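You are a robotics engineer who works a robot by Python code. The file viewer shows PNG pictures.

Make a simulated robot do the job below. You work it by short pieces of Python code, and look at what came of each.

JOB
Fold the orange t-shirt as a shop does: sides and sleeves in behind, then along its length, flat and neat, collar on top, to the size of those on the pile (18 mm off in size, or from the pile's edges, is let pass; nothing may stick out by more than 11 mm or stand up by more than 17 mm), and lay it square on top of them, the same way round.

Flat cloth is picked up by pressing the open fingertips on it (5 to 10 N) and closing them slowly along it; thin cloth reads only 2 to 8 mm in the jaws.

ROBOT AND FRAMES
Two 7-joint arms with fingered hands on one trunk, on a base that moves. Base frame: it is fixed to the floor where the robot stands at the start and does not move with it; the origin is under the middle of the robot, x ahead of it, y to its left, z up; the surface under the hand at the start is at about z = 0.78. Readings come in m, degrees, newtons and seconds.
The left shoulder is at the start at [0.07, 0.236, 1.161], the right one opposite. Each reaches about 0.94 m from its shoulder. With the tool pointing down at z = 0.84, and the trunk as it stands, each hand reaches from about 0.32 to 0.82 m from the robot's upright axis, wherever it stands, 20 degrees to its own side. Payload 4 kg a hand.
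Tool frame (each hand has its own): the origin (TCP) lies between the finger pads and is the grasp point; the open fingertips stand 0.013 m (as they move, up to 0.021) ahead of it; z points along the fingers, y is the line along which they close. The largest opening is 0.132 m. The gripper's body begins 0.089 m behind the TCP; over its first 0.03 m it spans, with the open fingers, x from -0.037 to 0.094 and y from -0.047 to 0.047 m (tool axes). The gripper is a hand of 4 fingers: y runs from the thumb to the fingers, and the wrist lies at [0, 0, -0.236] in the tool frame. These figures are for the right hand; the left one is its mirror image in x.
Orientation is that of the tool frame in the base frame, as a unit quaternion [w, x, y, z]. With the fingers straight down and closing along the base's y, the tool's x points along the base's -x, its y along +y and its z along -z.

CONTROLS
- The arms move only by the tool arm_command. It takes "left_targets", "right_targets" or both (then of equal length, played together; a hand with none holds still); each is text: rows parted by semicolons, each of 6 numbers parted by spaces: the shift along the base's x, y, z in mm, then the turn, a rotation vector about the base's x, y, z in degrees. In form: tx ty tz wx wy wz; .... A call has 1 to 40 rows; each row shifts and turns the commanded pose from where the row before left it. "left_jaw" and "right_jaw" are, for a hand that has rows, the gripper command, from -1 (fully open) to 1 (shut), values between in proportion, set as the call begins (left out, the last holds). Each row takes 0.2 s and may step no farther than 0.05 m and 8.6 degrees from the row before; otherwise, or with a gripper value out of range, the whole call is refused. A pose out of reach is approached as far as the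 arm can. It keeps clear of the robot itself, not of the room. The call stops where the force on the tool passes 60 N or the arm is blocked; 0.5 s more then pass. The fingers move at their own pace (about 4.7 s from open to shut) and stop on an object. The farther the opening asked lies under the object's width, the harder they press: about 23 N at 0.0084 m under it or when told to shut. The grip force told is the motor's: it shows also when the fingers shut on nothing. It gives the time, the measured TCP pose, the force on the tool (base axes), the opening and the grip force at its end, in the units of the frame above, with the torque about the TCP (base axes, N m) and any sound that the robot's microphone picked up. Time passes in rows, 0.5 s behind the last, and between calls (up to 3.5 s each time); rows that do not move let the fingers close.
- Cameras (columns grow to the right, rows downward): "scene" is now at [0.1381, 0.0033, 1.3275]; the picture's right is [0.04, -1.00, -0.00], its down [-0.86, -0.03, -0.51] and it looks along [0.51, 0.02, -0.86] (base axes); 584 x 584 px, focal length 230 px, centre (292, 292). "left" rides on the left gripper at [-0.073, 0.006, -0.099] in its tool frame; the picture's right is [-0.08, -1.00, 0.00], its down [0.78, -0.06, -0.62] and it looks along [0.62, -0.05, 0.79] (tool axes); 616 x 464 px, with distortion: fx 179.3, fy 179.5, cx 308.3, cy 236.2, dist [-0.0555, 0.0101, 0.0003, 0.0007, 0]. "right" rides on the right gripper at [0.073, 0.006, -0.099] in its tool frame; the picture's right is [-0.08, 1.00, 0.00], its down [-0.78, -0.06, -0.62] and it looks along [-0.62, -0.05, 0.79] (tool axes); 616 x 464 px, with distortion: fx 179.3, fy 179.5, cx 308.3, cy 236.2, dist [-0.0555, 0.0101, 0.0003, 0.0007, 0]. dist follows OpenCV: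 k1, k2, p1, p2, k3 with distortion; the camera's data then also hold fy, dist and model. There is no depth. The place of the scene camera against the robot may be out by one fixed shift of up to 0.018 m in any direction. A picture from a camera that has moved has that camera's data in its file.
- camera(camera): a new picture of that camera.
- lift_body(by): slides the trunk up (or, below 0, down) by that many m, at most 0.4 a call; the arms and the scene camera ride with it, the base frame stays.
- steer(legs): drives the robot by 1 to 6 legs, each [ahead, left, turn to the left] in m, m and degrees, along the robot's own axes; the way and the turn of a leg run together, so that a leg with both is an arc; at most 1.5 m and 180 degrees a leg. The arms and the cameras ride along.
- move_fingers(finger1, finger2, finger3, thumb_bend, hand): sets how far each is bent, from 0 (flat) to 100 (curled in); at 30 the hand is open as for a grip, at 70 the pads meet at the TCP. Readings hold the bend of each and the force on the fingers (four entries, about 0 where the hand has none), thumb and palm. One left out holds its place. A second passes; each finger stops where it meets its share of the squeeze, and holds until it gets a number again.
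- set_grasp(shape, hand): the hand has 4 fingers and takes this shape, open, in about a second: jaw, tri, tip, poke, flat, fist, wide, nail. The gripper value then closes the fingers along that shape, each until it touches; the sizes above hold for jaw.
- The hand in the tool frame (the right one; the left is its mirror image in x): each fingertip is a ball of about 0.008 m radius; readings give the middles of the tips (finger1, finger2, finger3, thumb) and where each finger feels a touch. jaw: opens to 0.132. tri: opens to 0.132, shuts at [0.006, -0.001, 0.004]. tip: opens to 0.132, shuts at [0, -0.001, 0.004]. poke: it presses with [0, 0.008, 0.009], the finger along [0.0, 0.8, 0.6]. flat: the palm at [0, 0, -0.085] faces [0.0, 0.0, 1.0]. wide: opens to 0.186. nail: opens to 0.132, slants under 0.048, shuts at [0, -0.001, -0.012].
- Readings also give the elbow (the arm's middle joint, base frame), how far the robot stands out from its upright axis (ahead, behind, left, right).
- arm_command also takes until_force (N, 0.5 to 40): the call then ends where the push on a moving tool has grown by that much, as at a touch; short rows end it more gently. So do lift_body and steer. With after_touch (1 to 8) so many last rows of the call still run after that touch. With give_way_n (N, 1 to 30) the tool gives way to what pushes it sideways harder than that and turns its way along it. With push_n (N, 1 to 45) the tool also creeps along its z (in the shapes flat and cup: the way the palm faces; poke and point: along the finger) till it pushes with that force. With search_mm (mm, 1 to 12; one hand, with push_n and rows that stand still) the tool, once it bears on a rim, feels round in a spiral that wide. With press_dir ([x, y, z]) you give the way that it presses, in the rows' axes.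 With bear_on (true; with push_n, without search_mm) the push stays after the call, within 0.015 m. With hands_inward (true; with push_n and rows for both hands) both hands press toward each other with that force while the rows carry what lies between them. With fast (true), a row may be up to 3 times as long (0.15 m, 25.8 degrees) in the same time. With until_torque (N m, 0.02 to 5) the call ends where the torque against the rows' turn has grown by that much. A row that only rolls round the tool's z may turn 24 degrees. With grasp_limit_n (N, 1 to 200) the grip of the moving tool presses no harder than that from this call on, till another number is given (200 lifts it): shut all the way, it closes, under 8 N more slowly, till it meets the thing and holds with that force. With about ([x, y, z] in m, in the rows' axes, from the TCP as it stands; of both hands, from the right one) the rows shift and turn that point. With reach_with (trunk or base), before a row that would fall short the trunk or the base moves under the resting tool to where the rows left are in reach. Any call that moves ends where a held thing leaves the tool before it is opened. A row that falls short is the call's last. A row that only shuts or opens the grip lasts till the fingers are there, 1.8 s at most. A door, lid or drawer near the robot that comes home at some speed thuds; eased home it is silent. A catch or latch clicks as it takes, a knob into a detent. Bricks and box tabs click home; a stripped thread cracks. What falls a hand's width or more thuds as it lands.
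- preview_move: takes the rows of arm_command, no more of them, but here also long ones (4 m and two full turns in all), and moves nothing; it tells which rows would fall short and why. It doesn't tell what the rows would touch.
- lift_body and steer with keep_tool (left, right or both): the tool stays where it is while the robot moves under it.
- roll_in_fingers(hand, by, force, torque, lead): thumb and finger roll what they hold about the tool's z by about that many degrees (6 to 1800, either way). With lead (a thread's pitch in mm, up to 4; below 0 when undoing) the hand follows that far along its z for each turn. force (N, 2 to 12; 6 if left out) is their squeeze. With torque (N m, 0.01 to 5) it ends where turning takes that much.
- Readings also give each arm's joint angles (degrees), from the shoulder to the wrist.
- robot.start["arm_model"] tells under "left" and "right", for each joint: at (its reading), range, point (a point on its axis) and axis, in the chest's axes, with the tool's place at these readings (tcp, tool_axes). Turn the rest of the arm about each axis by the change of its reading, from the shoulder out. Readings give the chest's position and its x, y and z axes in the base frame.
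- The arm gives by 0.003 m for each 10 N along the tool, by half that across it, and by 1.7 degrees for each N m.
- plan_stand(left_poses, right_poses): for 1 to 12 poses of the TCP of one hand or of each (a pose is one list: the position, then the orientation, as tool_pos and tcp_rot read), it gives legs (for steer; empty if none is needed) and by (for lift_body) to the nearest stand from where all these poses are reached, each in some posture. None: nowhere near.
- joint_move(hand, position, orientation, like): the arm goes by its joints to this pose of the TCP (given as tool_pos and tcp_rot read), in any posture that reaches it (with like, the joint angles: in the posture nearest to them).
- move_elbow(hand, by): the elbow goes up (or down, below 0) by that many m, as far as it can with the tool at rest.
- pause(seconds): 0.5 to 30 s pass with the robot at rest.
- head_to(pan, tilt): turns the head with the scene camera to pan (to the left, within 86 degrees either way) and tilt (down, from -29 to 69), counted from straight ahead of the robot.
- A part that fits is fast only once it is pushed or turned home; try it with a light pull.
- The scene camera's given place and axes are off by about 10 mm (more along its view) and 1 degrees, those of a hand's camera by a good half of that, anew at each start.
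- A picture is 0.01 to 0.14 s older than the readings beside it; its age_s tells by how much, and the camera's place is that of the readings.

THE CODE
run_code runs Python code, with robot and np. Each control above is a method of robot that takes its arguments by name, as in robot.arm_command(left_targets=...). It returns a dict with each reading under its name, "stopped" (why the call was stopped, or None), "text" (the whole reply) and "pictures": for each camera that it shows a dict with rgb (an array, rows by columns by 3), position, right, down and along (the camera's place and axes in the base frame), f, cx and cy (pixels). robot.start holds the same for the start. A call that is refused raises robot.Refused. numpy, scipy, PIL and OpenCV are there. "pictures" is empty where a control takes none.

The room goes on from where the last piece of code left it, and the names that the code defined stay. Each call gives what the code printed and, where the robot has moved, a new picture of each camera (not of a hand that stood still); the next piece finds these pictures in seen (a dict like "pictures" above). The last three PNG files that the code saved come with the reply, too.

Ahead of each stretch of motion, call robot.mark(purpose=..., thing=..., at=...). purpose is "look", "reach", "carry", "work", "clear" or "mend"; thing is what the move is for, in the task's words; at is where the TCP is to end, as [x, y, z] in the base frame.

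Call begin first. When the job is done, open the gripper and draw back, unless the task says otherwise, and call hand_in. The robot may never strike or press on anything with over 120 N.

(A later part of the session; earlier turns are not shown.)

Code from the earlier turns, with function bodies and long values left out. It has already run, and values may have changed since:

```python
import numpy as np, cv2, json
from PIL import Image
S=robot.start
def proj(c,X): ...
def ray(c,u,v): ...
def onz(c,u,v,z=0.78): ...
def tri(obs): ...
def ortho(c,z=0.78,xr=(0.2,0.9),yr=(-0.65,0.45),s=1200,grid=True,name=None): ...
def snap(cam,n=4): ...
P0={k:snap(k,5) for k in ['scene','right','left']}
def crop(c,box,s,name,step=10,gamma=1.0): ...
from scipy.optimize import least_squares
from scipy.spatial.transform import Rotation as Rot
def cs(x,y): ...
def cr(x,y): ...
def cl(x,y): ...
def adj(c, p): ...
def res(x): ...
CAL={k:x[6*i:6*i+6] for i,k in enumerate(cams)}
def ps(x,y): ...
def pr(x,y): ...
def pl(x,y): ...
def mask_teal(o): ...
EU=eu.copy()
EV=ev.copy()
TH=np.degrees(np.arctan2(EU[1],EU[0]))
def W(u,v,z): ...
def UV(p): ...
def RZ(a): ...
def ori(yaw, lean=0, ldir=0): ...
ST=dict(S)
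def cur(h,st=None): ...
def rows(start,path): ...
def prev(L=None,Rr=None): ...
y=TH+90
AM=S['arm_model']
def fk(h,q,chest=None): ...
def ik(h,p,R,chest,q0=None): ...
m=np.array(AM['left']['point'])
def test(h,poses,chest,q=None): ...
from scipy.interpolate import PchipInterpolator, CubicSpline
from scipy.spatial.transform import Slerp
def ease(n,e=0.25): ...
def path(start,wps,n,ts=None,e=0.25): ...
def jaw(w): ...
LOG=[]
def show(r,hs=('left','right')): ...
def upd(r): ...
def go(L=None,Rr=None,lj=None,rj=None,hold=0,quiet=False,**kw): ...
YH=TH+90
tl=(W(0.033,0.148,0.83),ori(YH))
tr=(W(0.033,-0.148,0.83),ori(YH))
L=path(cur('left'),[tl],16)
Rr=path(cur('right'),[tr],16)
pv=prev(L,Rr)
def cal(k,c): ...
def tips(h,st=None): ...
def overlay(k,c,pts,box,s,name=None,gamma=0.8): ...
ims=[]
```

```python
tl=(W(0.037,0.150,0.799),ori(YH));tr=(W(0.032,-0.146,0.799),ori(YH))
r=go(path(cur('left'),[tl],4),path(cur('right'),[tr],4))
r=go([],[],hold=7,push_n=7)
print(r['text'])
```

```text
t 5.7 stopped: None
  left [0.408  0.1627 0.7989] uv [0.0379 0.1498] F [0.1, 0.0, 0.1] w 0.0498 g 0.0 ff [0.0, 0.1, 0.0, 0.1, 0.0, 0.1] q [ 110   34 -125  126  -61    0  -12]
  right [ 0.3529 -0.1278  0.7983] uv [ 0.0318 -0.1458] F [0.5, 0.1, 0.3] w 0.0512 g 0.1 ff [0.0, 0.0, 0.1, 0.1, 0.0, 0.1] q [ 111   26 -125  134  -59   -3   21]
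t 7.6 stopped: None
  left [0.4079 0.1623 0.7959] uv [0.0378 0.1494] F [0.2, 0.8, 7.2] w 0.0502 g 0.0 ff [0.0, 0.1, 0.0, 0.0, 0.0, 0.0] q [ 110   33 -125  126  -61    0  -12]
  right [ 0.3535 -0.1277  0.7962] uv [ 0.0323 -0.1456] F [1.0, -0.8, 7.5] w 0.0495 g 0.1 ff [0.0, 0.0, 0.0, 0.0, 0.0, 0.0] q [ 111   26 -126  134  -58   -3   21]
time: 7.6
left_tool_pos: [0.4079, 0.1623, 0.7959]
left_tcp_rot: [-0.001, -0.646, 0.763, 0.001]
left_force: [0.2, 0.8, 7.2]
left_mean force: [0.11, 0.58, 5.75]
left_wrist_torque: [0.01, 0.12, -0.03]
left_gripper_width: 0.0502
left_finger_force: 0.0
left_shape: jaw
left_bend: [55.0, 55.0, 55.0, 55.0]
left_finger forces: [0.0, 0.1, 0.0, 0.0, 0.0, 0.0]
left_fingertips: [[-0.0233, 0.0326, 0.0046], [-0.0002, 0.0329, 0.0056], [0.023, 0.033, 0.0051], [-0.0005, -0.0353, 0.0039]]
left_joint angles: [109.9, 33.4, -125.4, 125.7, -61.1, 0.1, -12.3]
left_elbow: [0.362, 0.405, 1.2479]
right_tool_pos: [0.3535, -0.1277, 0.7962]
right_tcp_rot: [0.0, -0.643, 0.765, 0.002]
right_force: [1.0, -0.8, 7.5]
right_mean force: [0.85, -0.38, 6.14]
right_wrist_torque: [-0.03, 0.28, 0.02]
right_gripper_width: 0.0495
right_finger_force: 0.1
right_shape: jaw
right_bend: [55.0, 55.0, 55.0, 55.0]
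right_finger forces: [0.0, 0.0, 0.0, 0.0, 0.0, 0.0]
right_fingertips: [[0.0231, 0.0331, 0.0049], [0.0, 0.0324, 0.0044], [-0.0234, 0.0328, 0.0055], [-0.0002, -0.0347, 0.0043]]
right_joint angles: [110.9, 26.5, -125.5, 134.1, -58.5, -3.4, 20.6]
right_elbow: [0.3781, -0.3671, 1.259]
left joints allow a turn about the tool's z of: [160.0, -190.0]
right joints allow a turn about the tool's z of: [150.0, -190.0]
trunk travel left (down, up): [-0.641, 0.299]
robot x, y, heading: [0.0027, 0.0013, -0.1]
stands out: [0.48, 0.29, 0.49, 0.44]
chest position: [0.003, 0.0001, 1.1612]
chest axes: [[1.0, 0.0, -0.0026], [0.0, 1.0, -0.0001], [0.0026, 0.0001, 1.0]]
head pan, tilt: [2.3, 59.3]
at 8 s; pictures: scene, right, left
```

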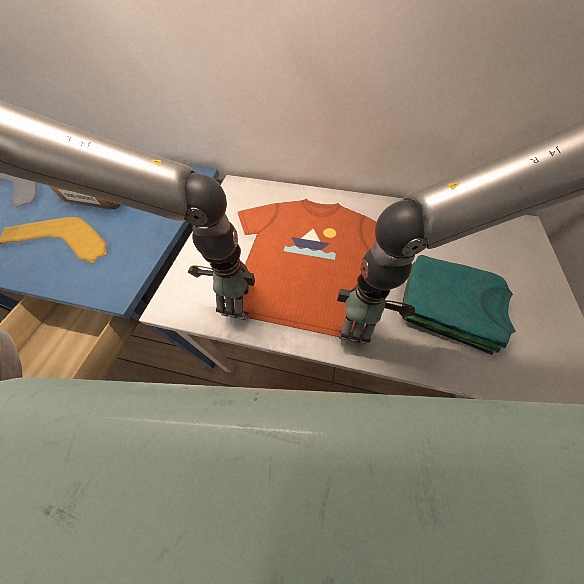

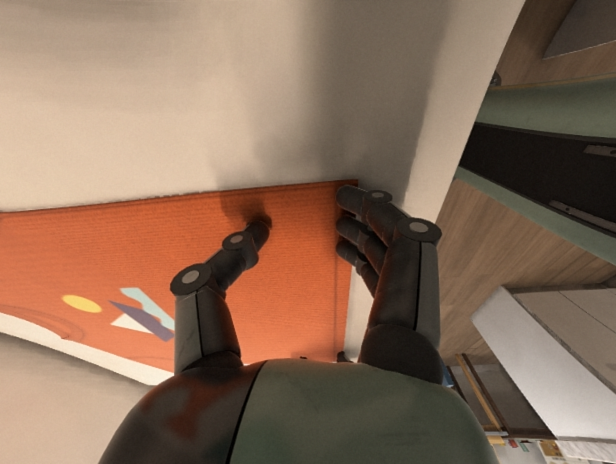

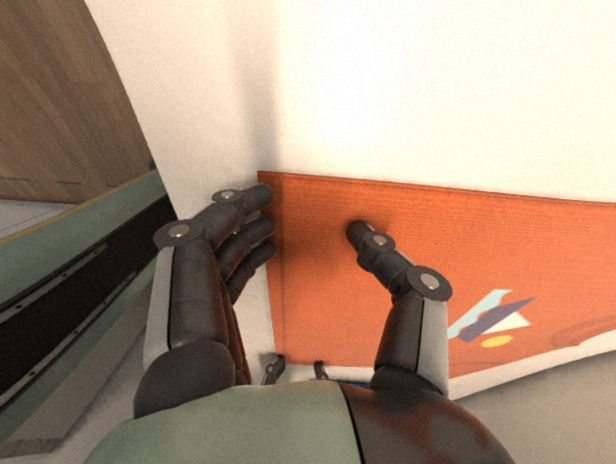

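```python
r=go([],[],lj=1,rj=1,hold=11,push_n=7)
print(r['text'])
def hands(name='a.png',box=(180,120,440,320),s=3,pics=None):
    pics=pics or {k:snap(k,2) for k in ('left','right')}
    Image.fromarray(np.hstack([overlay(k,pics[k],[],box,s) for k in pics])).save(name)
hands()
```

```text
t 12.8 stopped: None
  left [0.4084 0.1618 0.7958] uv [0.0384 0.149 ] F [1.3, -1.4, 6.8] w 0.0 g 22.3 ff [0.1, 0.0, 0.0, 0.0, 0.1, 0.0] q [ 110   34 -125  126  -61    0  -13]
  right [ 0.3538 -0.1277  0.7973] uv [ 0.0326 -0.1456] F [1.7, 1.4, 7.6] w 0.0 g 22.8 ff [0.1, 0.0, 0.0, 0.1, 0.0, 0.0] q [ 111   26 -125  134  -58   -4   21]
time: 12.8
left_tool_pos: [0.4084, 0.1618, 0.7958]
left_tcp_rot: [0.001, -0.643, 0.766, -0.002]
left_force: [1.3, -1.4, 6.8]
left_mean force: [1.05, -1.2, 6.46]
left_wrist_torque: [-0.02, 0.03, -0.03]
left_gripper_width: 0.0
left_finger_force: 22.3
left_shape: jaw
left_bend: [78.0, 70.0, 75.0, 69.0]
left_finger forces: [0.1, 0.0, 0.0, 0.0, 0.1, 0.0]
left_fingertips: [[-0.023, -0.0115, 0.0], [0.0, 0.0089, 0.0044], [0.0222, -0.0018, 0.0014], [-0.0001, -0.0102, 0.0033]]
left_joint angles: [109.9, 33.5, -125.4, 126.0, -60.9, -0.5, -12.7]
left_elbow: [0.362, 0.4061, 1.2481]
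right_tool_pos: [0.3538, -0.1277, 0.7973]
right_tcp_rot: [0.003, -0.644, 0.765, 0.0]
right_force: [1.7, 1.4, 7.6]
right_mean force: [1.56, 1.16, 7.32]
right_wrist_torque: [0.0, 0.05, 0.01]
right_gripper_width: 0.0
right_finger_force: 22.8
right_shape: jaw
right_bend: [78.0, 68.0, 74.0, 72.0]
right_finger forces: [0.1, 0.0, 0.0, 0.1, 0.0, 0.0]
right_fingertips: [[0.0233, -0.0105, 0.001], [0.0, 0.01, 0.0055], [-0.0231, -0.0016, 0.0013], [0.0005, -0.0054, 0.0023]]
right_joint angles: [111.0, 26.5, -125.4, 134.4, -58.5, -3.8, 20.8]
right_elbow: [0.377, -0.3681, 1.2602]
left joints allow a turn about the tool's z of: [160.0, -190.0]
right joints allow a turn about the tool's z of: [150.0, -190.0]
trunk travel left (down, up): [-0.641, 0.299]
robot x, y, heading: [0.0027, 0.0013, -0.1]
stands out: [0.46, 0.29, 0.49, 0.44]
chest position: [0.0033, 0.0001, 1.1612]
chest axes: [[1.0, 0.0, -0.0028], [0.0, 1.0, -0.0001], [0.0028, 0.0001, 1.0]]
head pan, tilt: [2.3, 59.3]
at 13 s; pictures: scene, right, left, a.png
```

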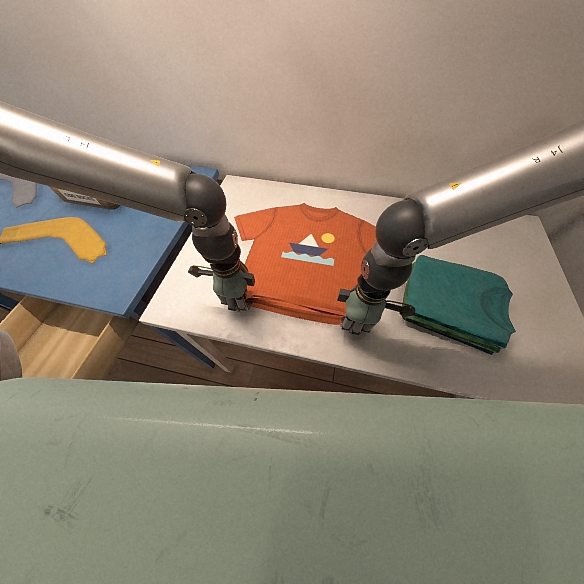

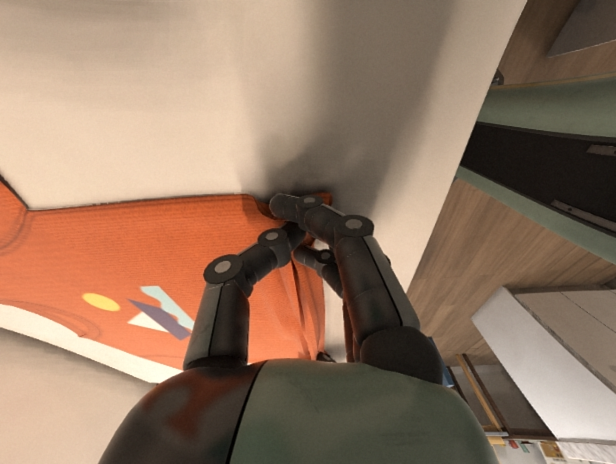

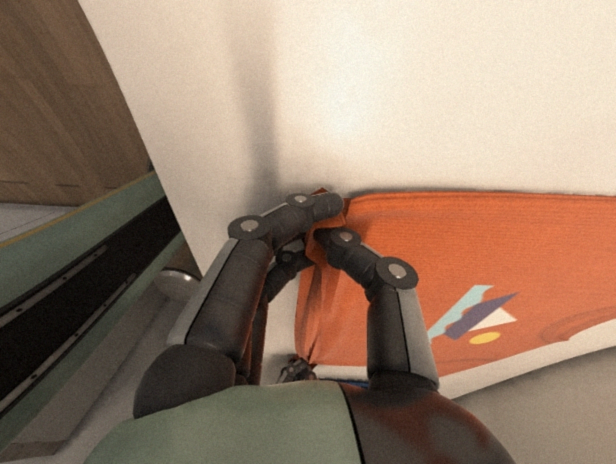

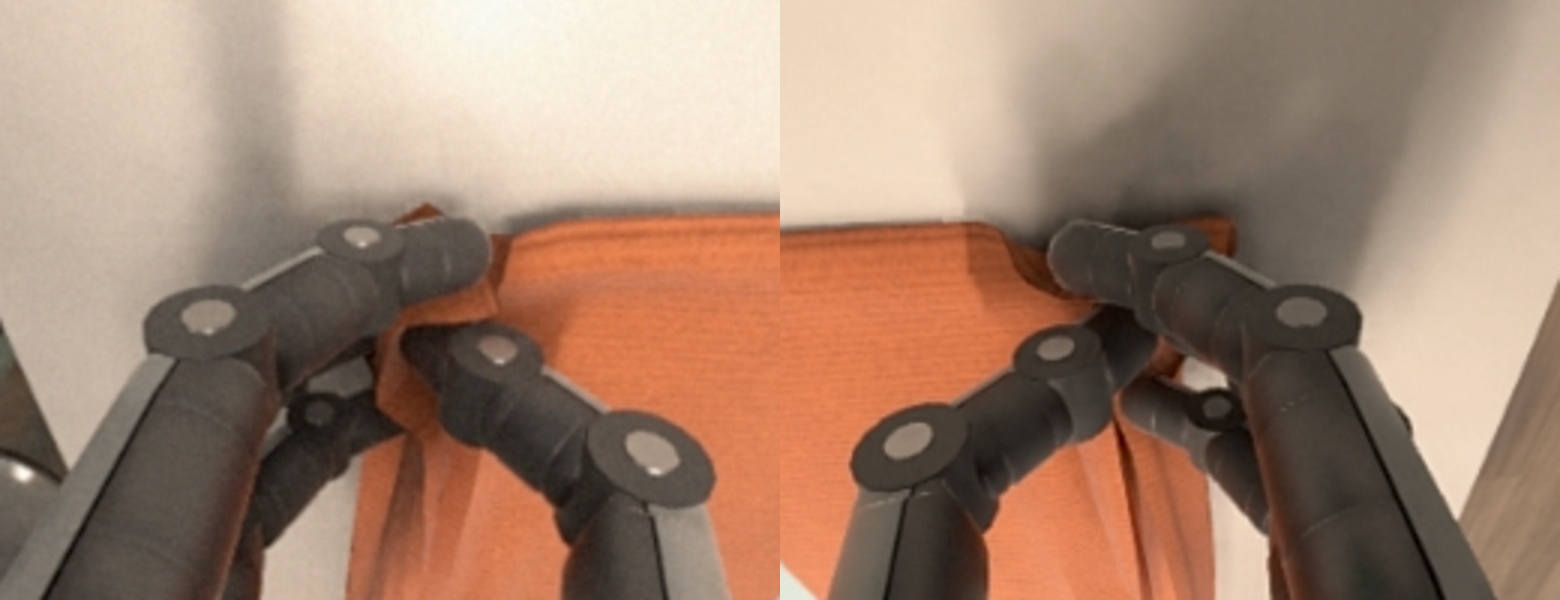

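```python
robot.mark(purpose='work',thing='turn the orange t-shirt face down',at=list(map(float,W(0.46,-0.148,0.81))))
tl=(W(0.036,0.149,0.88),ori(YH));tr=(W(0.033,-0.146,0.88),ori(YH))
r=go(path(cur('left'),[tl],7),path(cur('right'),[tr],7))
hands()
```

```text
t 16.0 stopped: None
  left [0.4049 0.1627 0.877 ] uv [0.0348 0.1493] F [0.0, -1.5, -0.3] w 0.0 g 23.2 ff [0.0, 0.0, 0.1, 0.1, 0.0, 0.0] q [ 120   37 -119  130  -67   11   -9]
  right [ 0.3535 -0.1291  0.8773] uv [ 0.0326 -0.147 ] F [0.6, 1.6, 0.2] w 0.0 g 23.2 ff [0.0, 0.1, 0.0, 0.0, 0.0, 0.0] q [ 122   30 -119  138  -62   10   23]
at 16 s; pictures: scene, right, left, a.png
```

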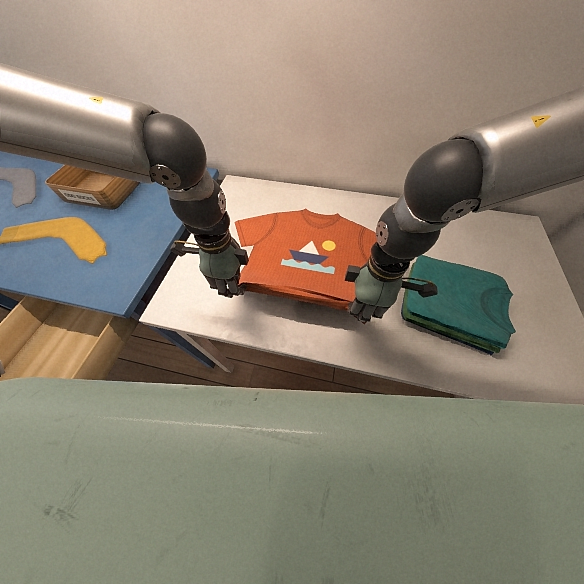

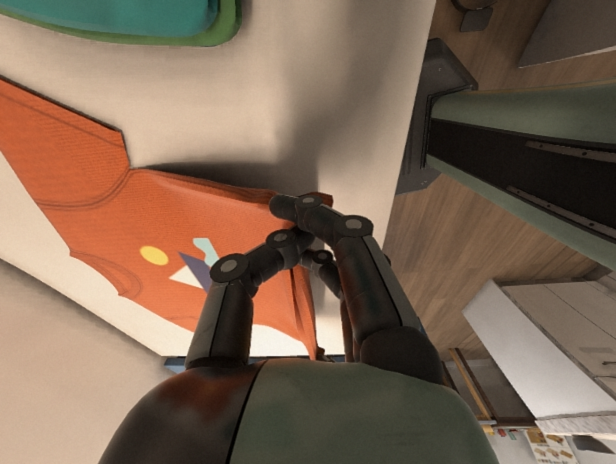

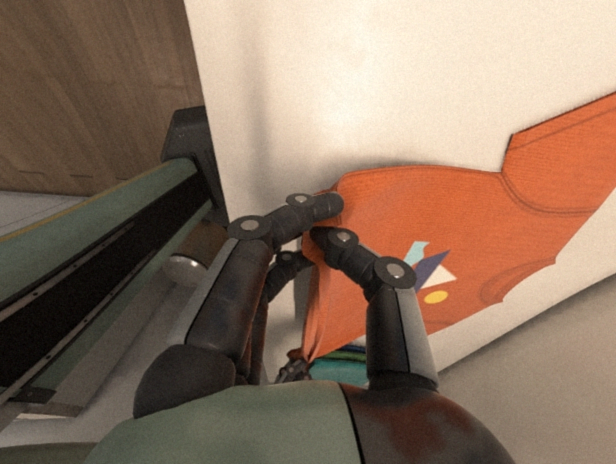

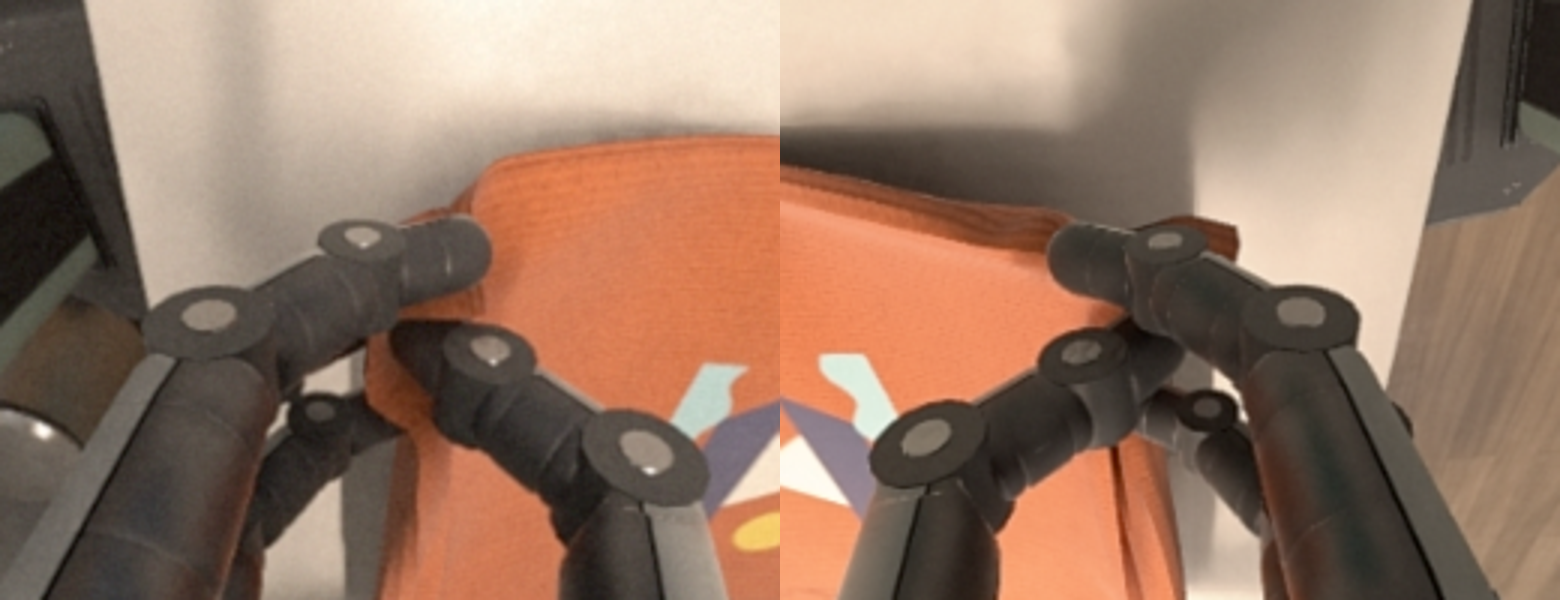

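```python
for dz in (0.08,0.12):
    print('dz',dz)
    ch=(0.003,0,1.1615+dz,0)
    fl=[(0.03,1.0,0),(0.03,1.12,0),(0.02,1.2,5),(0.01,1.27,15),(0.06,1.22,15),(0.2,1.08,20),(0.35,0.93,25),(0.47,0.81,35)]
    test('left',[(W(u,0.149,z),ori(YH,l,TH)) for u,z,l in fl],ch,ST['left_joint angles'])
    test('right',[(W(u,-0.146,z),ori(YH,l,TH)) for u,z,l in fl],ch,ST['right_joint angles'])
    r=prev([(W(u,0.149,z-dz),ori(YH,l,TH)) for u,z,l in fl],[(W(u,-0.146,z-dz),ori(YH,l,TH)) for u,z,l in fl]);print(r['text'])
```

```text
dz 0.08
l [0.4  0.16 1.  ] err 0 0 [ 127   37 -119  131  -67   18   -9] elb [0.31 0.42 1.41]
l [0.4  0.16 1.12] err 0 0 [ 144   36 -118  127  -70   38  -13] elb [0.25 0.42 1.47]
l [0.39 0.16 1.2 ] err 0 0 [ 155   37 -115  125  -74   46  -15] elb [0.2  0.42 1.5 ]
l [0.38 0.17 1.27] err 0 0 [ 164   40 -110  125  -78   48  -16] elb [0.16 0.44 1.51]
l [0.43 0.16 1.22] err 0 0 [ 155   38 -113  124  -74   38  -15] elb [0.2  0.43 1.5 ]
l [0.57 0.13 1.08] err 0 0 [ 129   32 -117  111  -65   10  -21] elb [0.32 0.39 1.43]
l [0.72 0.11 0.93] err 0 0 [  97   22 -107   76  -60   -8  -45] elb [0.4  0.34 1.27]
l [0.83 0.09 0.81] err 0 0 [ 72   3 -86  26 -40 -15 -86] elb [0.4  0.22 1.14]
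r [ 0.35 -0.13  1.  ] err 0 0 [ 127   32 -115  139  -64   18   24] elb [ 0.33 -0.39  1.42]
r [ 0.35 -0.13  1.12] err 0 0 [ 143   35 -109  134  -68   40   20] elb [ 0.26 -0.41  1.48]
r [ 0.34 -0.13  1.2 ] err 0 0 [ 155   34 -105  131  -72   50   18] elb [ 0.21 -0.41  1.51]
r [ 0.33 -0.12  1.27] err 0 0 [ 166   33 -102  129  -77   54   15] elb [ 0.15 -0.4   1.54]
r [ 0.38 -0.13  1.22] err 0 0 [ 158   33 -107  130  -74   42   15] elb [ 0.19 -0.4   1.53]
r [ 0.52 -0.16  1.08] err 0 0 [ 135   30 -121  121  -68   10    6] elb [ 0.3  -0.39  1.45]
r [ 0.67 -0.18  0.93] err 0 0 [ 103   29 -114   91  -64  -13  -19] elb [ 0.38 -0.38  1.3 ]
r [ 0.79 -0.2   0.81] err 0 0 [ 72  23 -89  57 -46 -32 -59] elb [ 0.39 -0.34  1.14]
every row is in reach
left fingertips at the last pose, as now bent (base frame): [[0.847, 0.112, 0.737], [0.829, 0.092, 0.719], [0.834, 0.067, 0.73], [0.842, 0.089, 0.732]]
right fingertips at the last pose, as now bent (base frame): [[0.79, -0.225, 0.736], [0.779, -0.199, 0.716], [0.793, -0.178, 0.731], [0.784, -0.2, 0.73]]
dz 0.12
l [0.4  0.16 1.  ] err 0 0 [ 120   36 -120  131  -66   11   -9] elb [0.33 0.42 1.42]
l [0.4  0.16 1.12] err 0 0 [ 139   37 -118  129  -69   32  -10] elb [0.27 0.42 1.49]
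l [0.39 0.16 1.2 ] err 0 0 [ 150   39 -114  130  -72   40  -11] elb [0.22 0.43 1.53]
l [0.38 0.17 1.27] err 0 0 [ 159   43 -108  131  -76   43  -11] elb [0.18 0.45 1.54]
l [0.43 0.16 1.22] err 0 0 [ 150   40 -112  129  -72   32  -11] elb [0.22 0.44 1.52]
l [0.57 0.13 1.08] err 0 0 [ 123   32 -117  112  -65    4  -21] elb [0.33 0.4  1.44]
l [0.72 0.11 0.93] err 0 0 [  91   22 -104   74  -58  -12  -48] elb [0.4  0.34 1.28]
l [0.83 0.09 0.81] err 0 0 [  61   -2  -43   18  -25  -33 -132] elb [0.38 0.2  1.14]
r [ 0.35 -0.13  1.  ] err 0 0 [ 121   30 -117  138  -64   10   23] elb [ 0.35 -0.39  1.43]
r [ 0.35 -0.13  1.12] err 0 0 [ 138   34 -110  137  -66   33   22] elb [ 0.28 -0.41  1.5 ]
r [ 0.34 -0.13  1.2 ] err 0 0 [ 149   35 -105  136  -70   43   22] elb [ 0.23 -0.41  1.54]
r [ 0.33 -0.12  1.27] err 0 0 [160  34 -99 135 -74  49  22] elb [ 0.18 -0.4   1.57]
r [ 0.38 -0.13  1.22] err 0 0 [ 153   33 -107  134  -72   37   19] elb [ 0.22 -0.4   1.55]
r [ 0.52 -0.16  1.08] err 0 0 [ 130   30 -121  122  -67    4    7] elb [ 0.32 -0.39  1.47]
r [ 0.67 -0.18  0.93] err 0 0 [  96   29 -111   89  -63  -18  -22] elb [ 0.39 -0.38  1.31]
r [ 0.79 -0.2   0.81] err 0 0 [ 66  21 -83  52 -41 -34 -68] elb [ 0.38 -0.33  1.15]
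every row is in reach
left fingertips at the last pose, as now bent (base frame): [[0.847, 0.112, 0.697], [0.829, 0.092, 0.679], [0.834, 0.067, 0.69], [0.842, 0.089, 0.692]]
right fingertips at the last pose, as now bent (base frame): [[0.79, -0.225, 0.696], [0.779, -0.199, 0.676], [0.793, -0.178, 0.691], [0.784, -0.2, 0.69]]
at 16 s; pictures: scene
```

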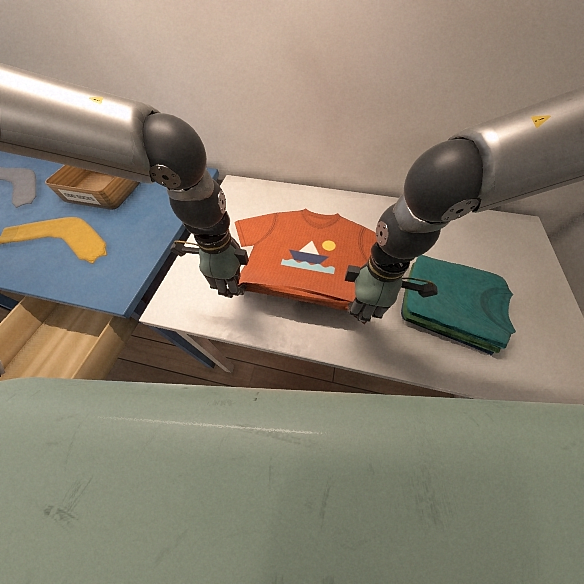

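```python
r=upd(robot.lift_body(by=0.09));show(r)
fl=[(0.03,0.02,1.12,0),(0.02,0.035,1.2,5),(0.01,0.04,1.27,15)]
L=path(cur('left'),[(W(u,v+0.148,z),ori(YH,l,TH)) for u,v,z,l in fl],18)
Rr=path(cur('right'),[(W(u,v-0.146,z),ori(YH,l,TH)) for u,v,z,l in fl],18)
pv=prev(L,Rr);print(pv['text'][:300])
if pv['text'].startswith('every'):
    r=go(L,Rr,hold=3)
```

```text
t 17.6 stopped: None
  left [0.4058 0.1631 0.9664] uv [0.0356 0.1498] F [0.0, -1.3, 0.0] w 0.0 g 22.8 ff [0.0, 0.0, 0.1, 0.0, 0.0, 0.0] q [ 120   36 -120  130  -66   11   -9]
  right [ 0.3541 -0.1283  0.9662] uv [ 0.033  -0.1461] F [0.7, 1.5, 0.2] w 0.0 g 23.1 ff [0.0, 0.0, 0.0, 0.0, 0.1, 0.1] q [ 122   30 -119  138  -62   10   23]
every row is in reach
left fingertips at the last pose, as now bent (base frame): [[0.4, 0.226, 1.274], [0.377, 0.206, 1.262], [0.386, 0.181, 1.27], [0.394, 0.203, 1.27]]
right fingertips at the last pose, as now bent (base frame): [[0.344, -0.11, 1.274], [0.327, -0.084, 1.26], [0.346, -0.064, 1.27]
t 22.3 stopped: None
  left [0.3865 0.2053 1.2707] uv [0.0096 0.1883] F [-0.2, -1.3, -0.5] w 0.0 g 23.2 ff [0.0, 0.0, 0.0, 0.0, 0.0, 0.0] q [ 165   45 -113  126  -82   46  -23]
  right [ 0.3376 -0.0852  1.2708] uv [ 0.0096 -0.1063] F [0.7, 1.4, -0.3] w 0.0 g 22.9 ff [0.0, 0.0, 0.0, 0.1, 0.0, 0.0] q [160  27 -96 126 -78  51  20]
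at 22 s; pictures: scene, right, left
```

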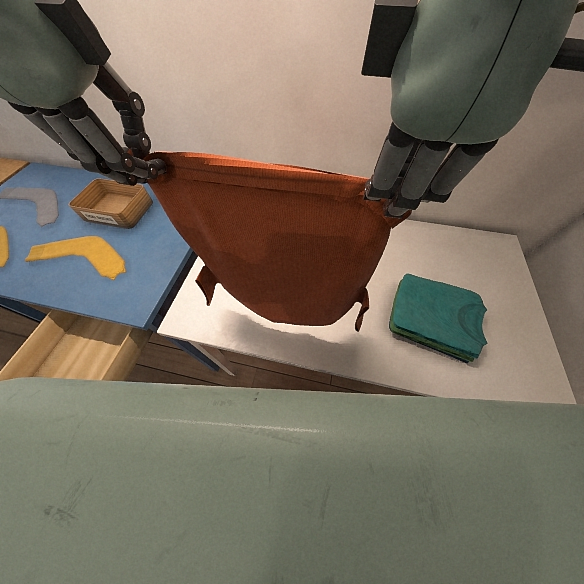

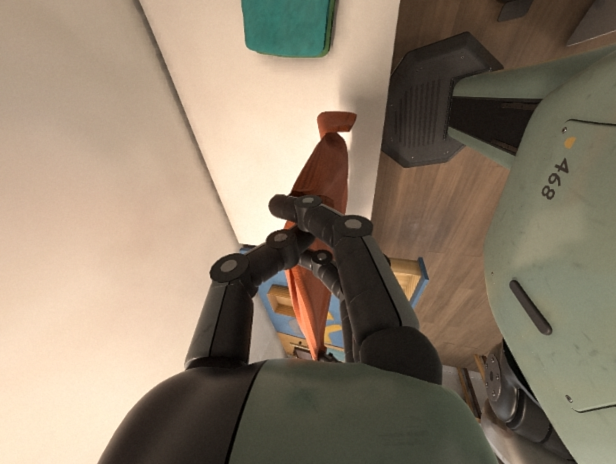

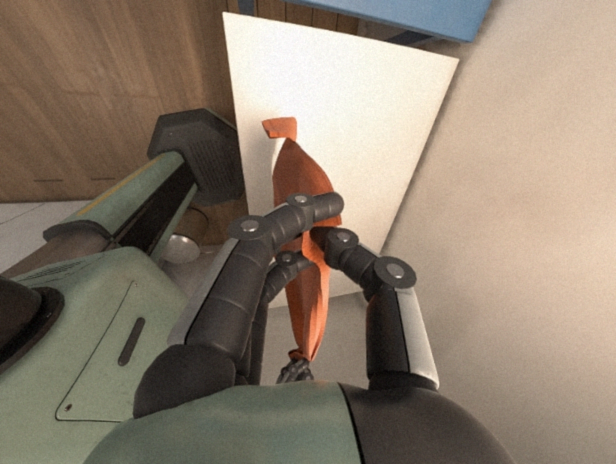

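```python
P1={k:snap(k,3) for k in ('scene','left','right')}
crop(P1['scene'],(130,130,430,380),4,'a.png',gamma=0.7)
hands('b.png',box=(230,90,390,380),s=4,pics={k:P1[k] for k in ('left','right')})
```

```text
at 24 s; pictures: a.png, b.png
```

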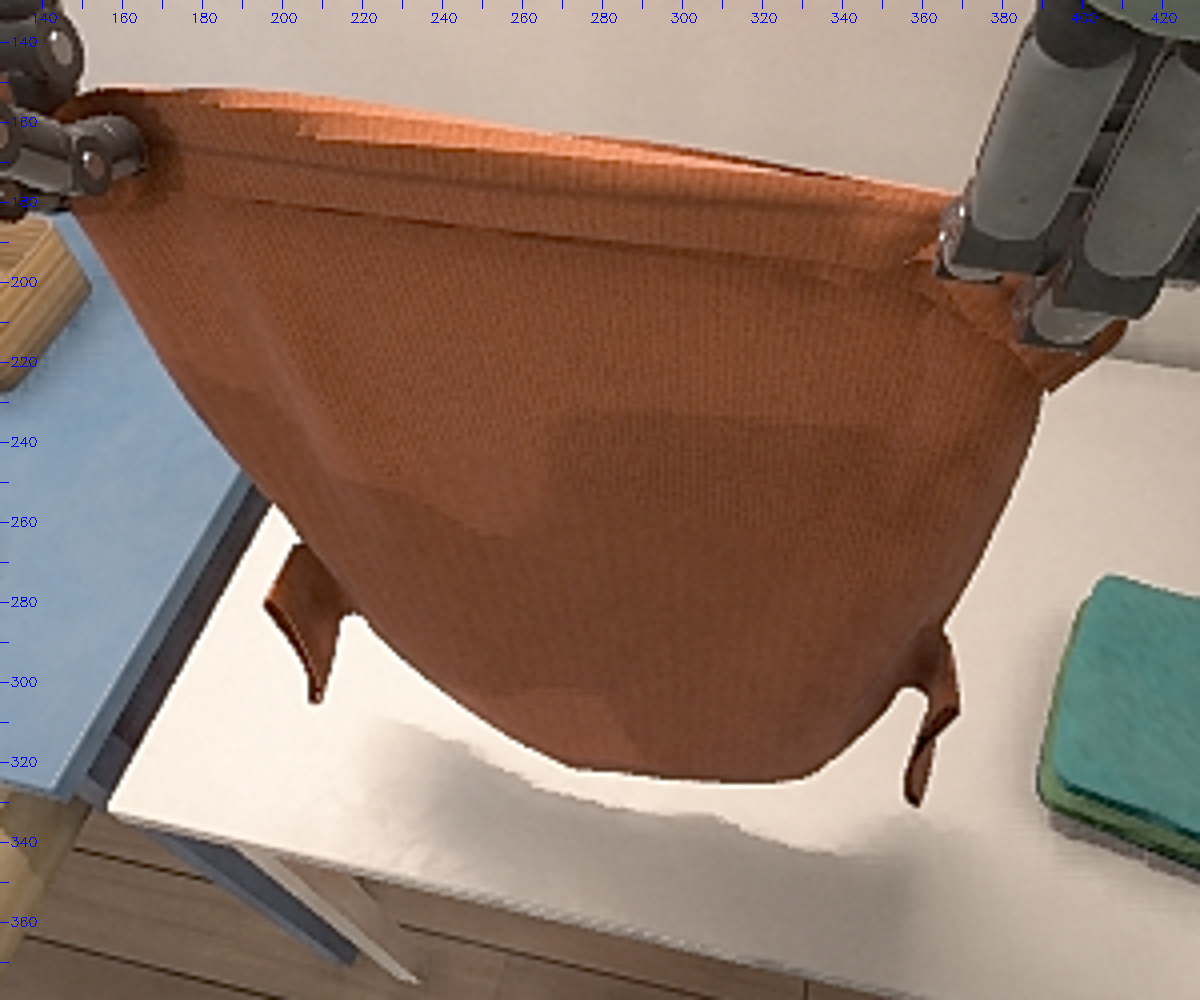

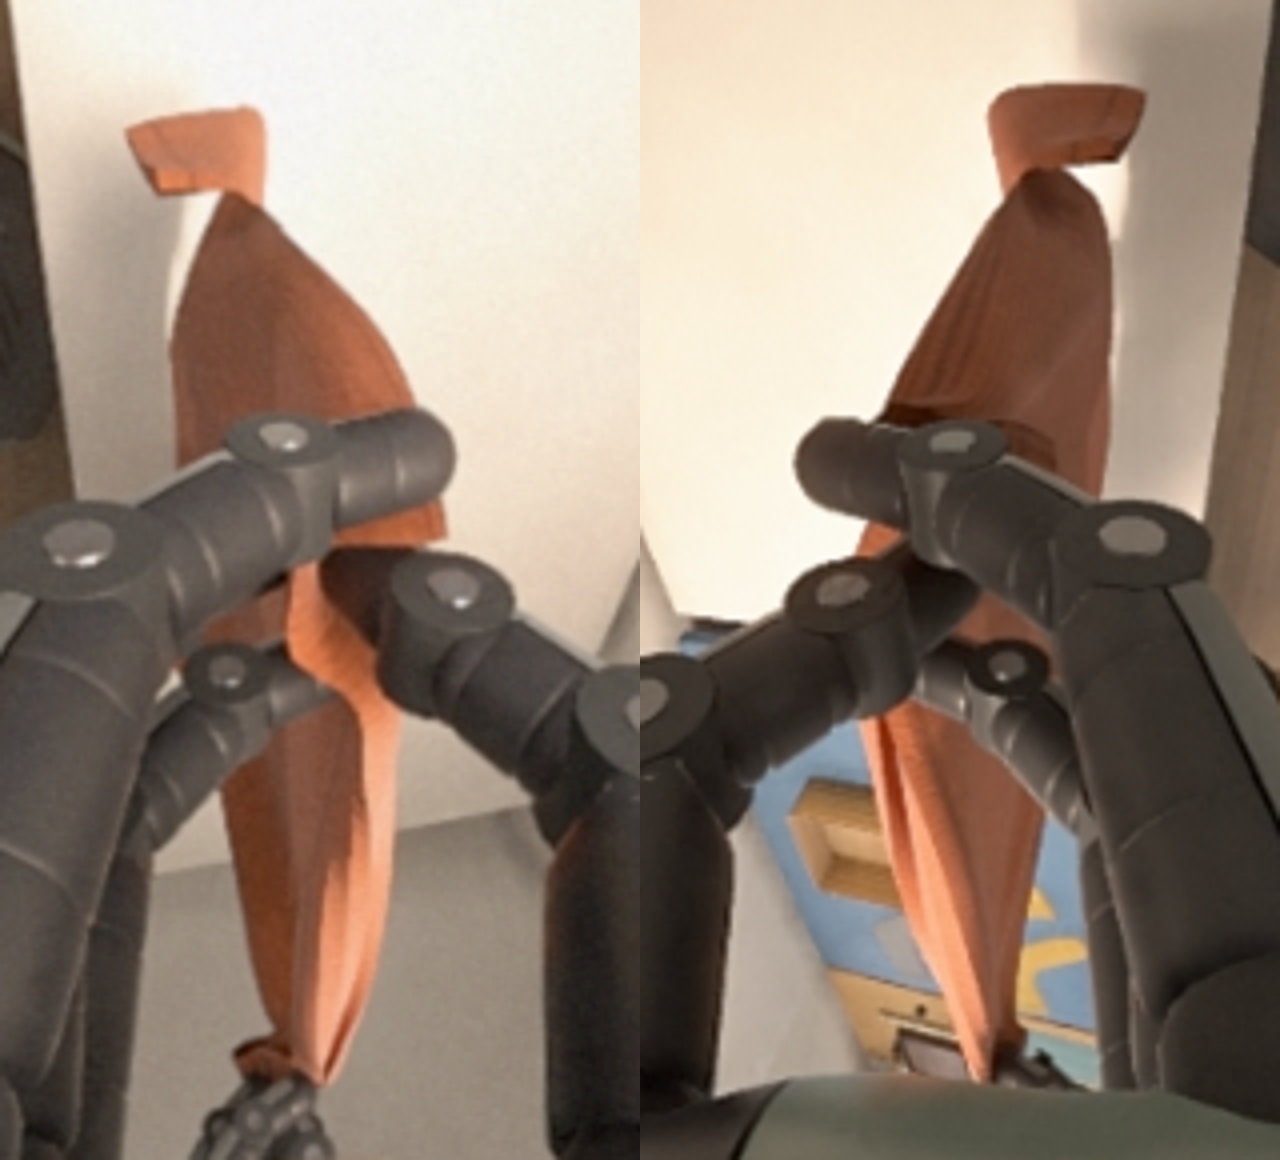

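```python
crop(P1['left'],(0,0,616,464),2,'a.png',step=20,gamma=0.7)
crop(P1['right'],(0,0,616,464),2,'b.png',step=20,gamma=0.7)
crop(P1['scene'],(0,0,584,584),2,'c.png',step=20,gamma=0.8)
```

```text
at 24 s; pictures: a.png, b.png, c.png
```

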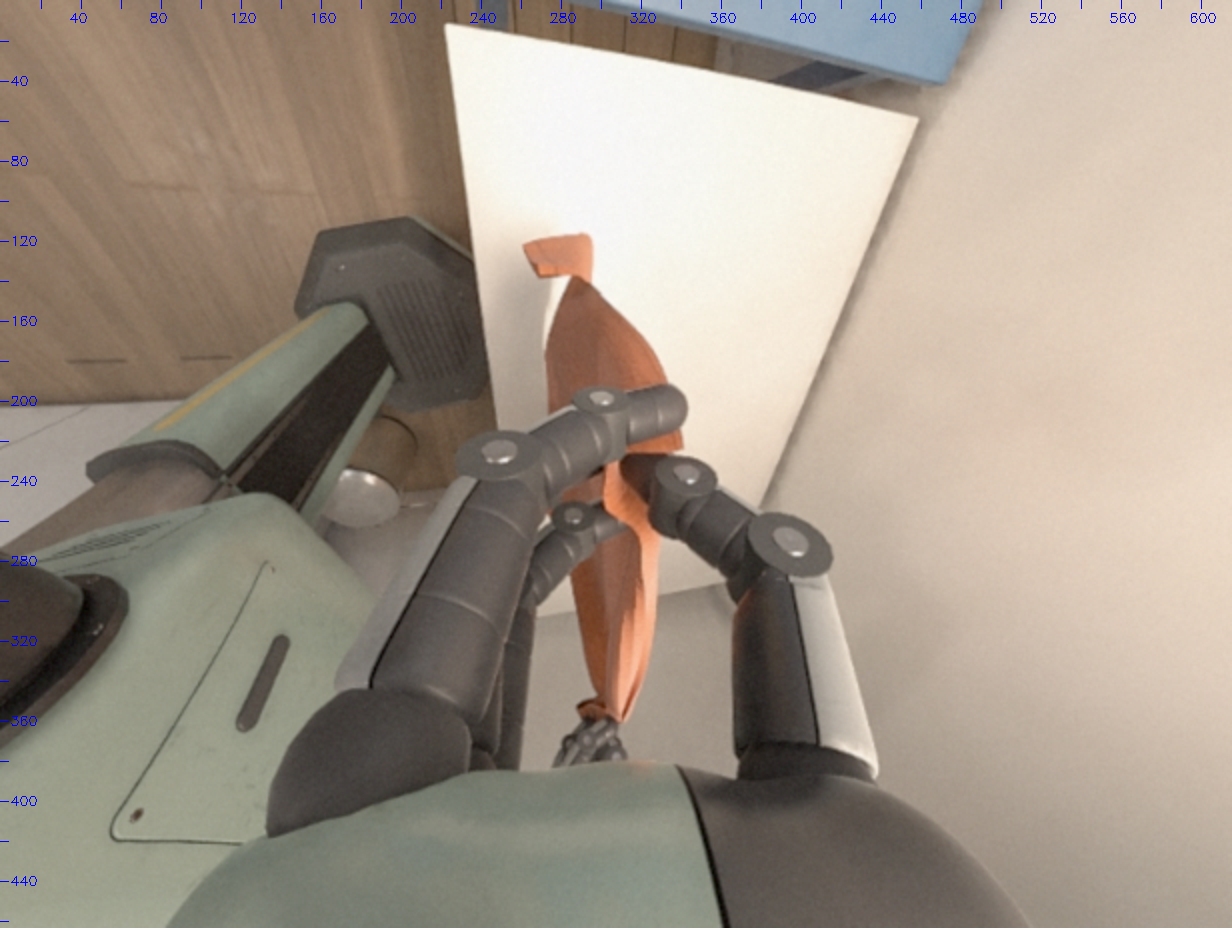

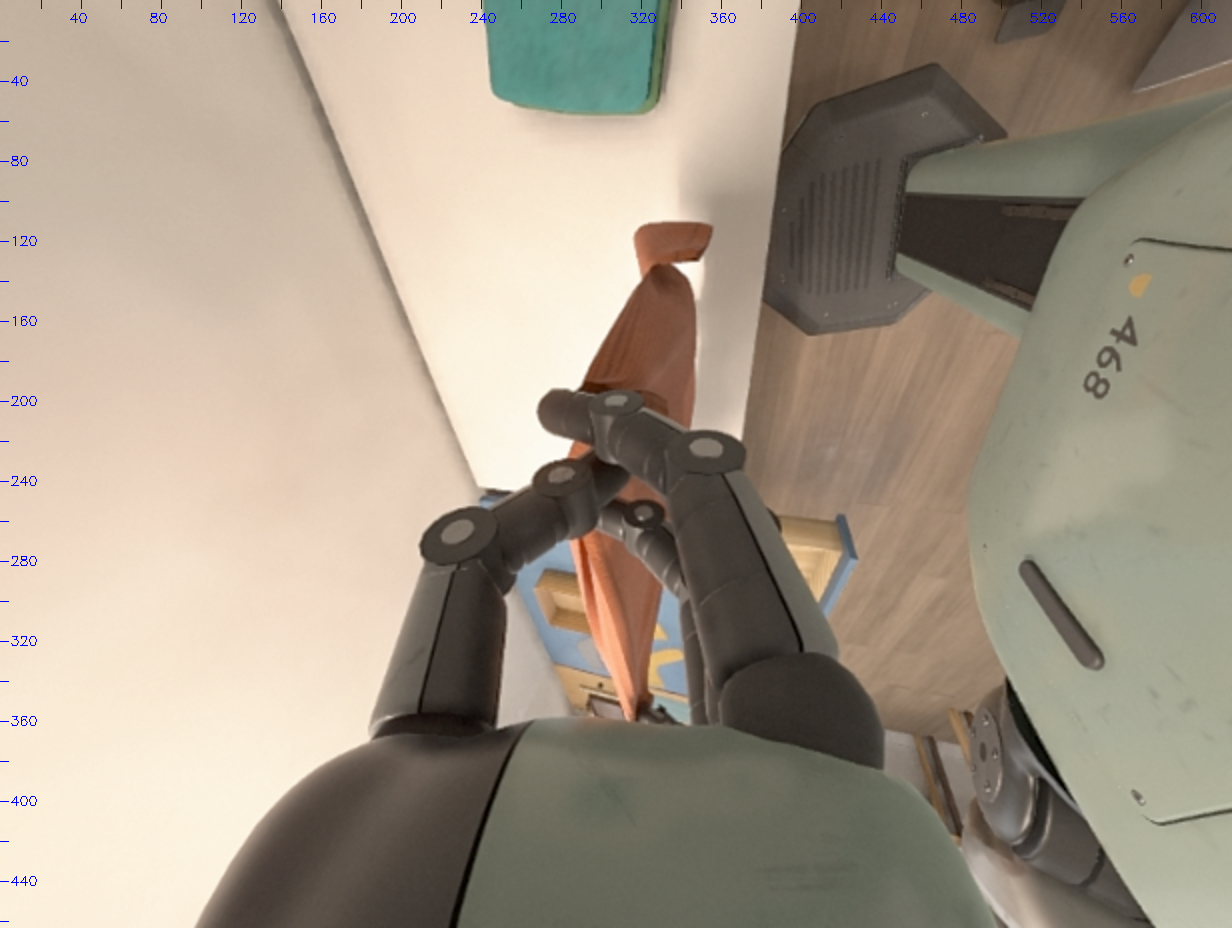

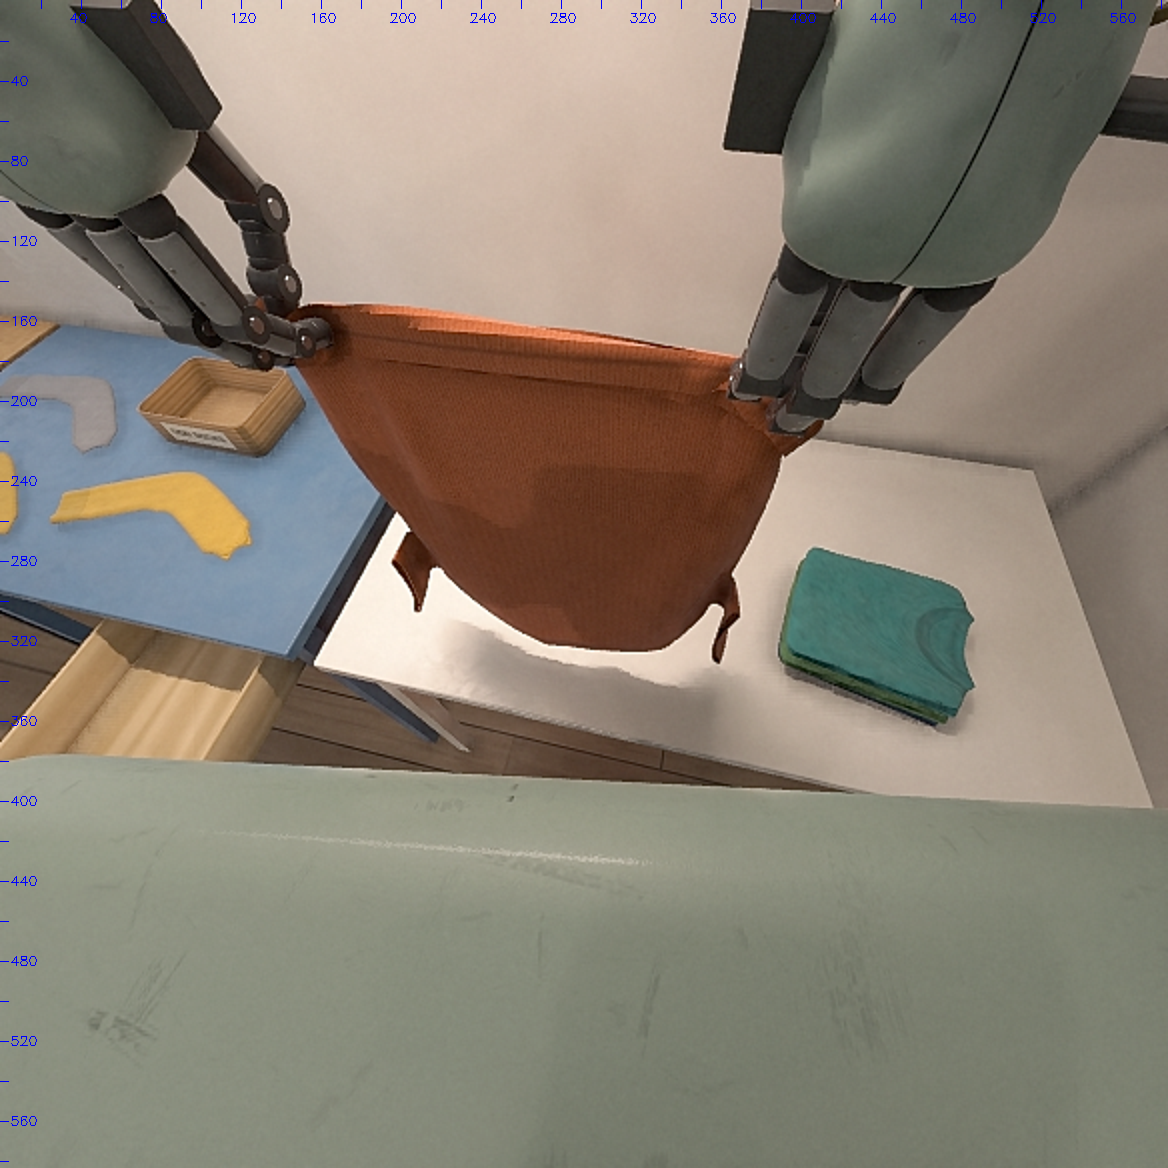

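```python
cL=cal('left',P1['left']);cR=cal('right',P1['right']);cS=cal('scene',P1['scene'])
def f(c,x,y,z): p=onz(c,x/2,y/2,z);return np.round(p[:2],3),UV(p).round(3)
print('table corners',f(cL,445,24,.779),f(cL,918,118,.779))
print('floor-wall behind',f(cL,718,60,0))
print('floor-wall right',f(cL,440,492,0),f(cL,400,494,0))
print('ring on floor',f(cL,417,445,0),f(cL,385,416,0),f(cL,380,470,0))
for z in (0.2,0.3,0.4,0.6): print('dome',z,f(cL,362,498,z))
print('cabinet',f(cL,230,400,0),f(cL,0,406,0),f(cR,1135,92,0),f(cR,1000,42,0))
print('base',[f(cL,*p,0.18)[0] for p in ((408,216),(318,230),(295,310),(472,258),(410,410),(488,392))])
print('leg foot',f(cS,466,750,0),'blue leg',f(cS,436,740,0))
print('drawer',[f(cS,*p,0.72) for p in ((265,655),(175,758))],[f(cR,*p,0.72) for p in ((845,514),(857,558))])
# room corner
for c,pp in ((cS,[(1056,515),(1165,428)]),(cal('right',P0['right']),[(2*125,2*270),(0,2*382)]),(cL,[(735,600),(745,620)])):
    for p in pp:
        o,d=ray(c,p[0]/2,p[1]/2);a=UV(o);dd=np.array([d[:2]@EU,d[:2]@EV]);print('ray',a.round(3),'at u=0.6 v=',(a[1]+(0.6-a[0])*dd[1]/dd[0]).round(3))
```

```text
table corners (array([0.35 , 0.417]), array([-0.062,  0.391])) (array([0.983, 0.312]), array([0.58 , 0.393]))
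floor-wall behind (array([1.036, 0.51 ]), array([0.599, 0.596]))
floor-wall right (array([-0.22 , -0.786]), array([-0.424, -0.89 ])) (array([-0.385, -0.746]), array([-0.593, -0.877]))
ring on floor (array([-0.209, -0.518]), array([-0.457, -0.624])) (array([-0.264, -0.363]), array([-0.538, -0.48 ])) (array([-0.4  , -0.598]), array([-0.633, -0.734]))
dome 0.2 (array([-0.407, -0.573]), array([-0.643, -0.711]))
dome 0.3 (array([-0.34 , -0.499]), array([-0.59 , -0.627]))
dome 0.4 (array([-0.273, -0.426]), array([-0.536, -0.544]))
dome 0.6 (array([-0.139, -0.279]), array([-0.428, -0.376]))
cabinet (array([-0.714, -0.183]), array([-1.011, -0.377])) (array([-1.284, -0.072]), array([-1.592, -0.363])) (array([-0.553, -0.112]), array([-0.864, -0.28 ])) (array([-0.286, -0.278]), array([-0.573, -0.4  ]))
base [array([0.122, 0.245]), array([-0.098,  0.246]), array([-0.253,  0.081]), array([0.246, 0.13 ]), array([-0.096, -0.275]), array([ 0.169, -0.269])]
leg foot (array([0.367, 0.375]), array([-0.038,  0.353])) blue leg (array([0.391, 0.47 ]), array([-0.03,  0.45]))
drawer [(array([0.376, 0.542]), array([-0.057,  0.518])), (array([0.213, 0.609]), array([-0.228,  0.558]))] [(array([0.101, 0.481]), array([-0.318,  0.413])), (array([0.059, 0.628]), array([-0.383,  0.55 ]))]
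ray [-0.212 -0.051] at u=0.6 v= -0.883
ray [-0.212 -0.051] at u=0.6 v= -0.867
ray [ 0.056 -0.218] at u=0.6 v= -0.855
ray [ 0.056 -0.218] at u=0.6 v= -0.86
ray [-0.018  0.26 ] at u=0.6 v= -0.771
ray [-0.018  0.26 ] at u=0.6 v= -0.776
at 24 s; pictures: none, as the robot has not moved
```

```python
fl=[(0.02,1.248,15),(0.05,1.22,15),(0.18,1.09,18),(0.32,0.96,24)]
L=path(cur('left'),[(W(u,0.04+0.148,z),ori(YH,l,TH)) for u,z,l in fl],24,e=0.2)
Rr=path(cur('right'),[(W(u,0.04-0.146,z),ori(YH,l,TH)) for u,z,l in fl],24,e=0.2)
pv=prev(L,Rr);print(pv['text'][:200])
if pv['text'].startswith('every'):
    r=go(L,Rr)
    c=cal('scene',snap('scene',3));crop(c,(130,170,430,380),4,'a.png',gamma=0.8)
```

```text
every row is in reach
left fingertips at the last pose, as now bent (base frame): [[0.706, 0.174, 0.965], [0.685, 0.154, 0.95], [0.692, 0.13, 0.96], [0.701, 0.152, 0.961]]
right fingertips at the last
t 28.8 stopped: None
  left [0.6917 0.1531 0.9597] uv [0.3192 0.1875] F [-0.4, -1.6, -0.3] w 0.0 g 23.4 ff [0.1, 0.0, 0.1, 0.2, 0.0, 0.1] q [ 112   25 -127   89  -49    1  -35]
  right [ 0.6441 -0.137   0.9594] uv [ 0.3205 -0.1065] F [0.4, 2.0, -0.3] w 0.0 g 22.6 ff [0.0, 0.0, 0.0, 0.1, 0.1, 0.1] q [ 113   22 -123   97  -60   -6   -7]
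at 29 s; pictures: scene, right, left, a.png
```

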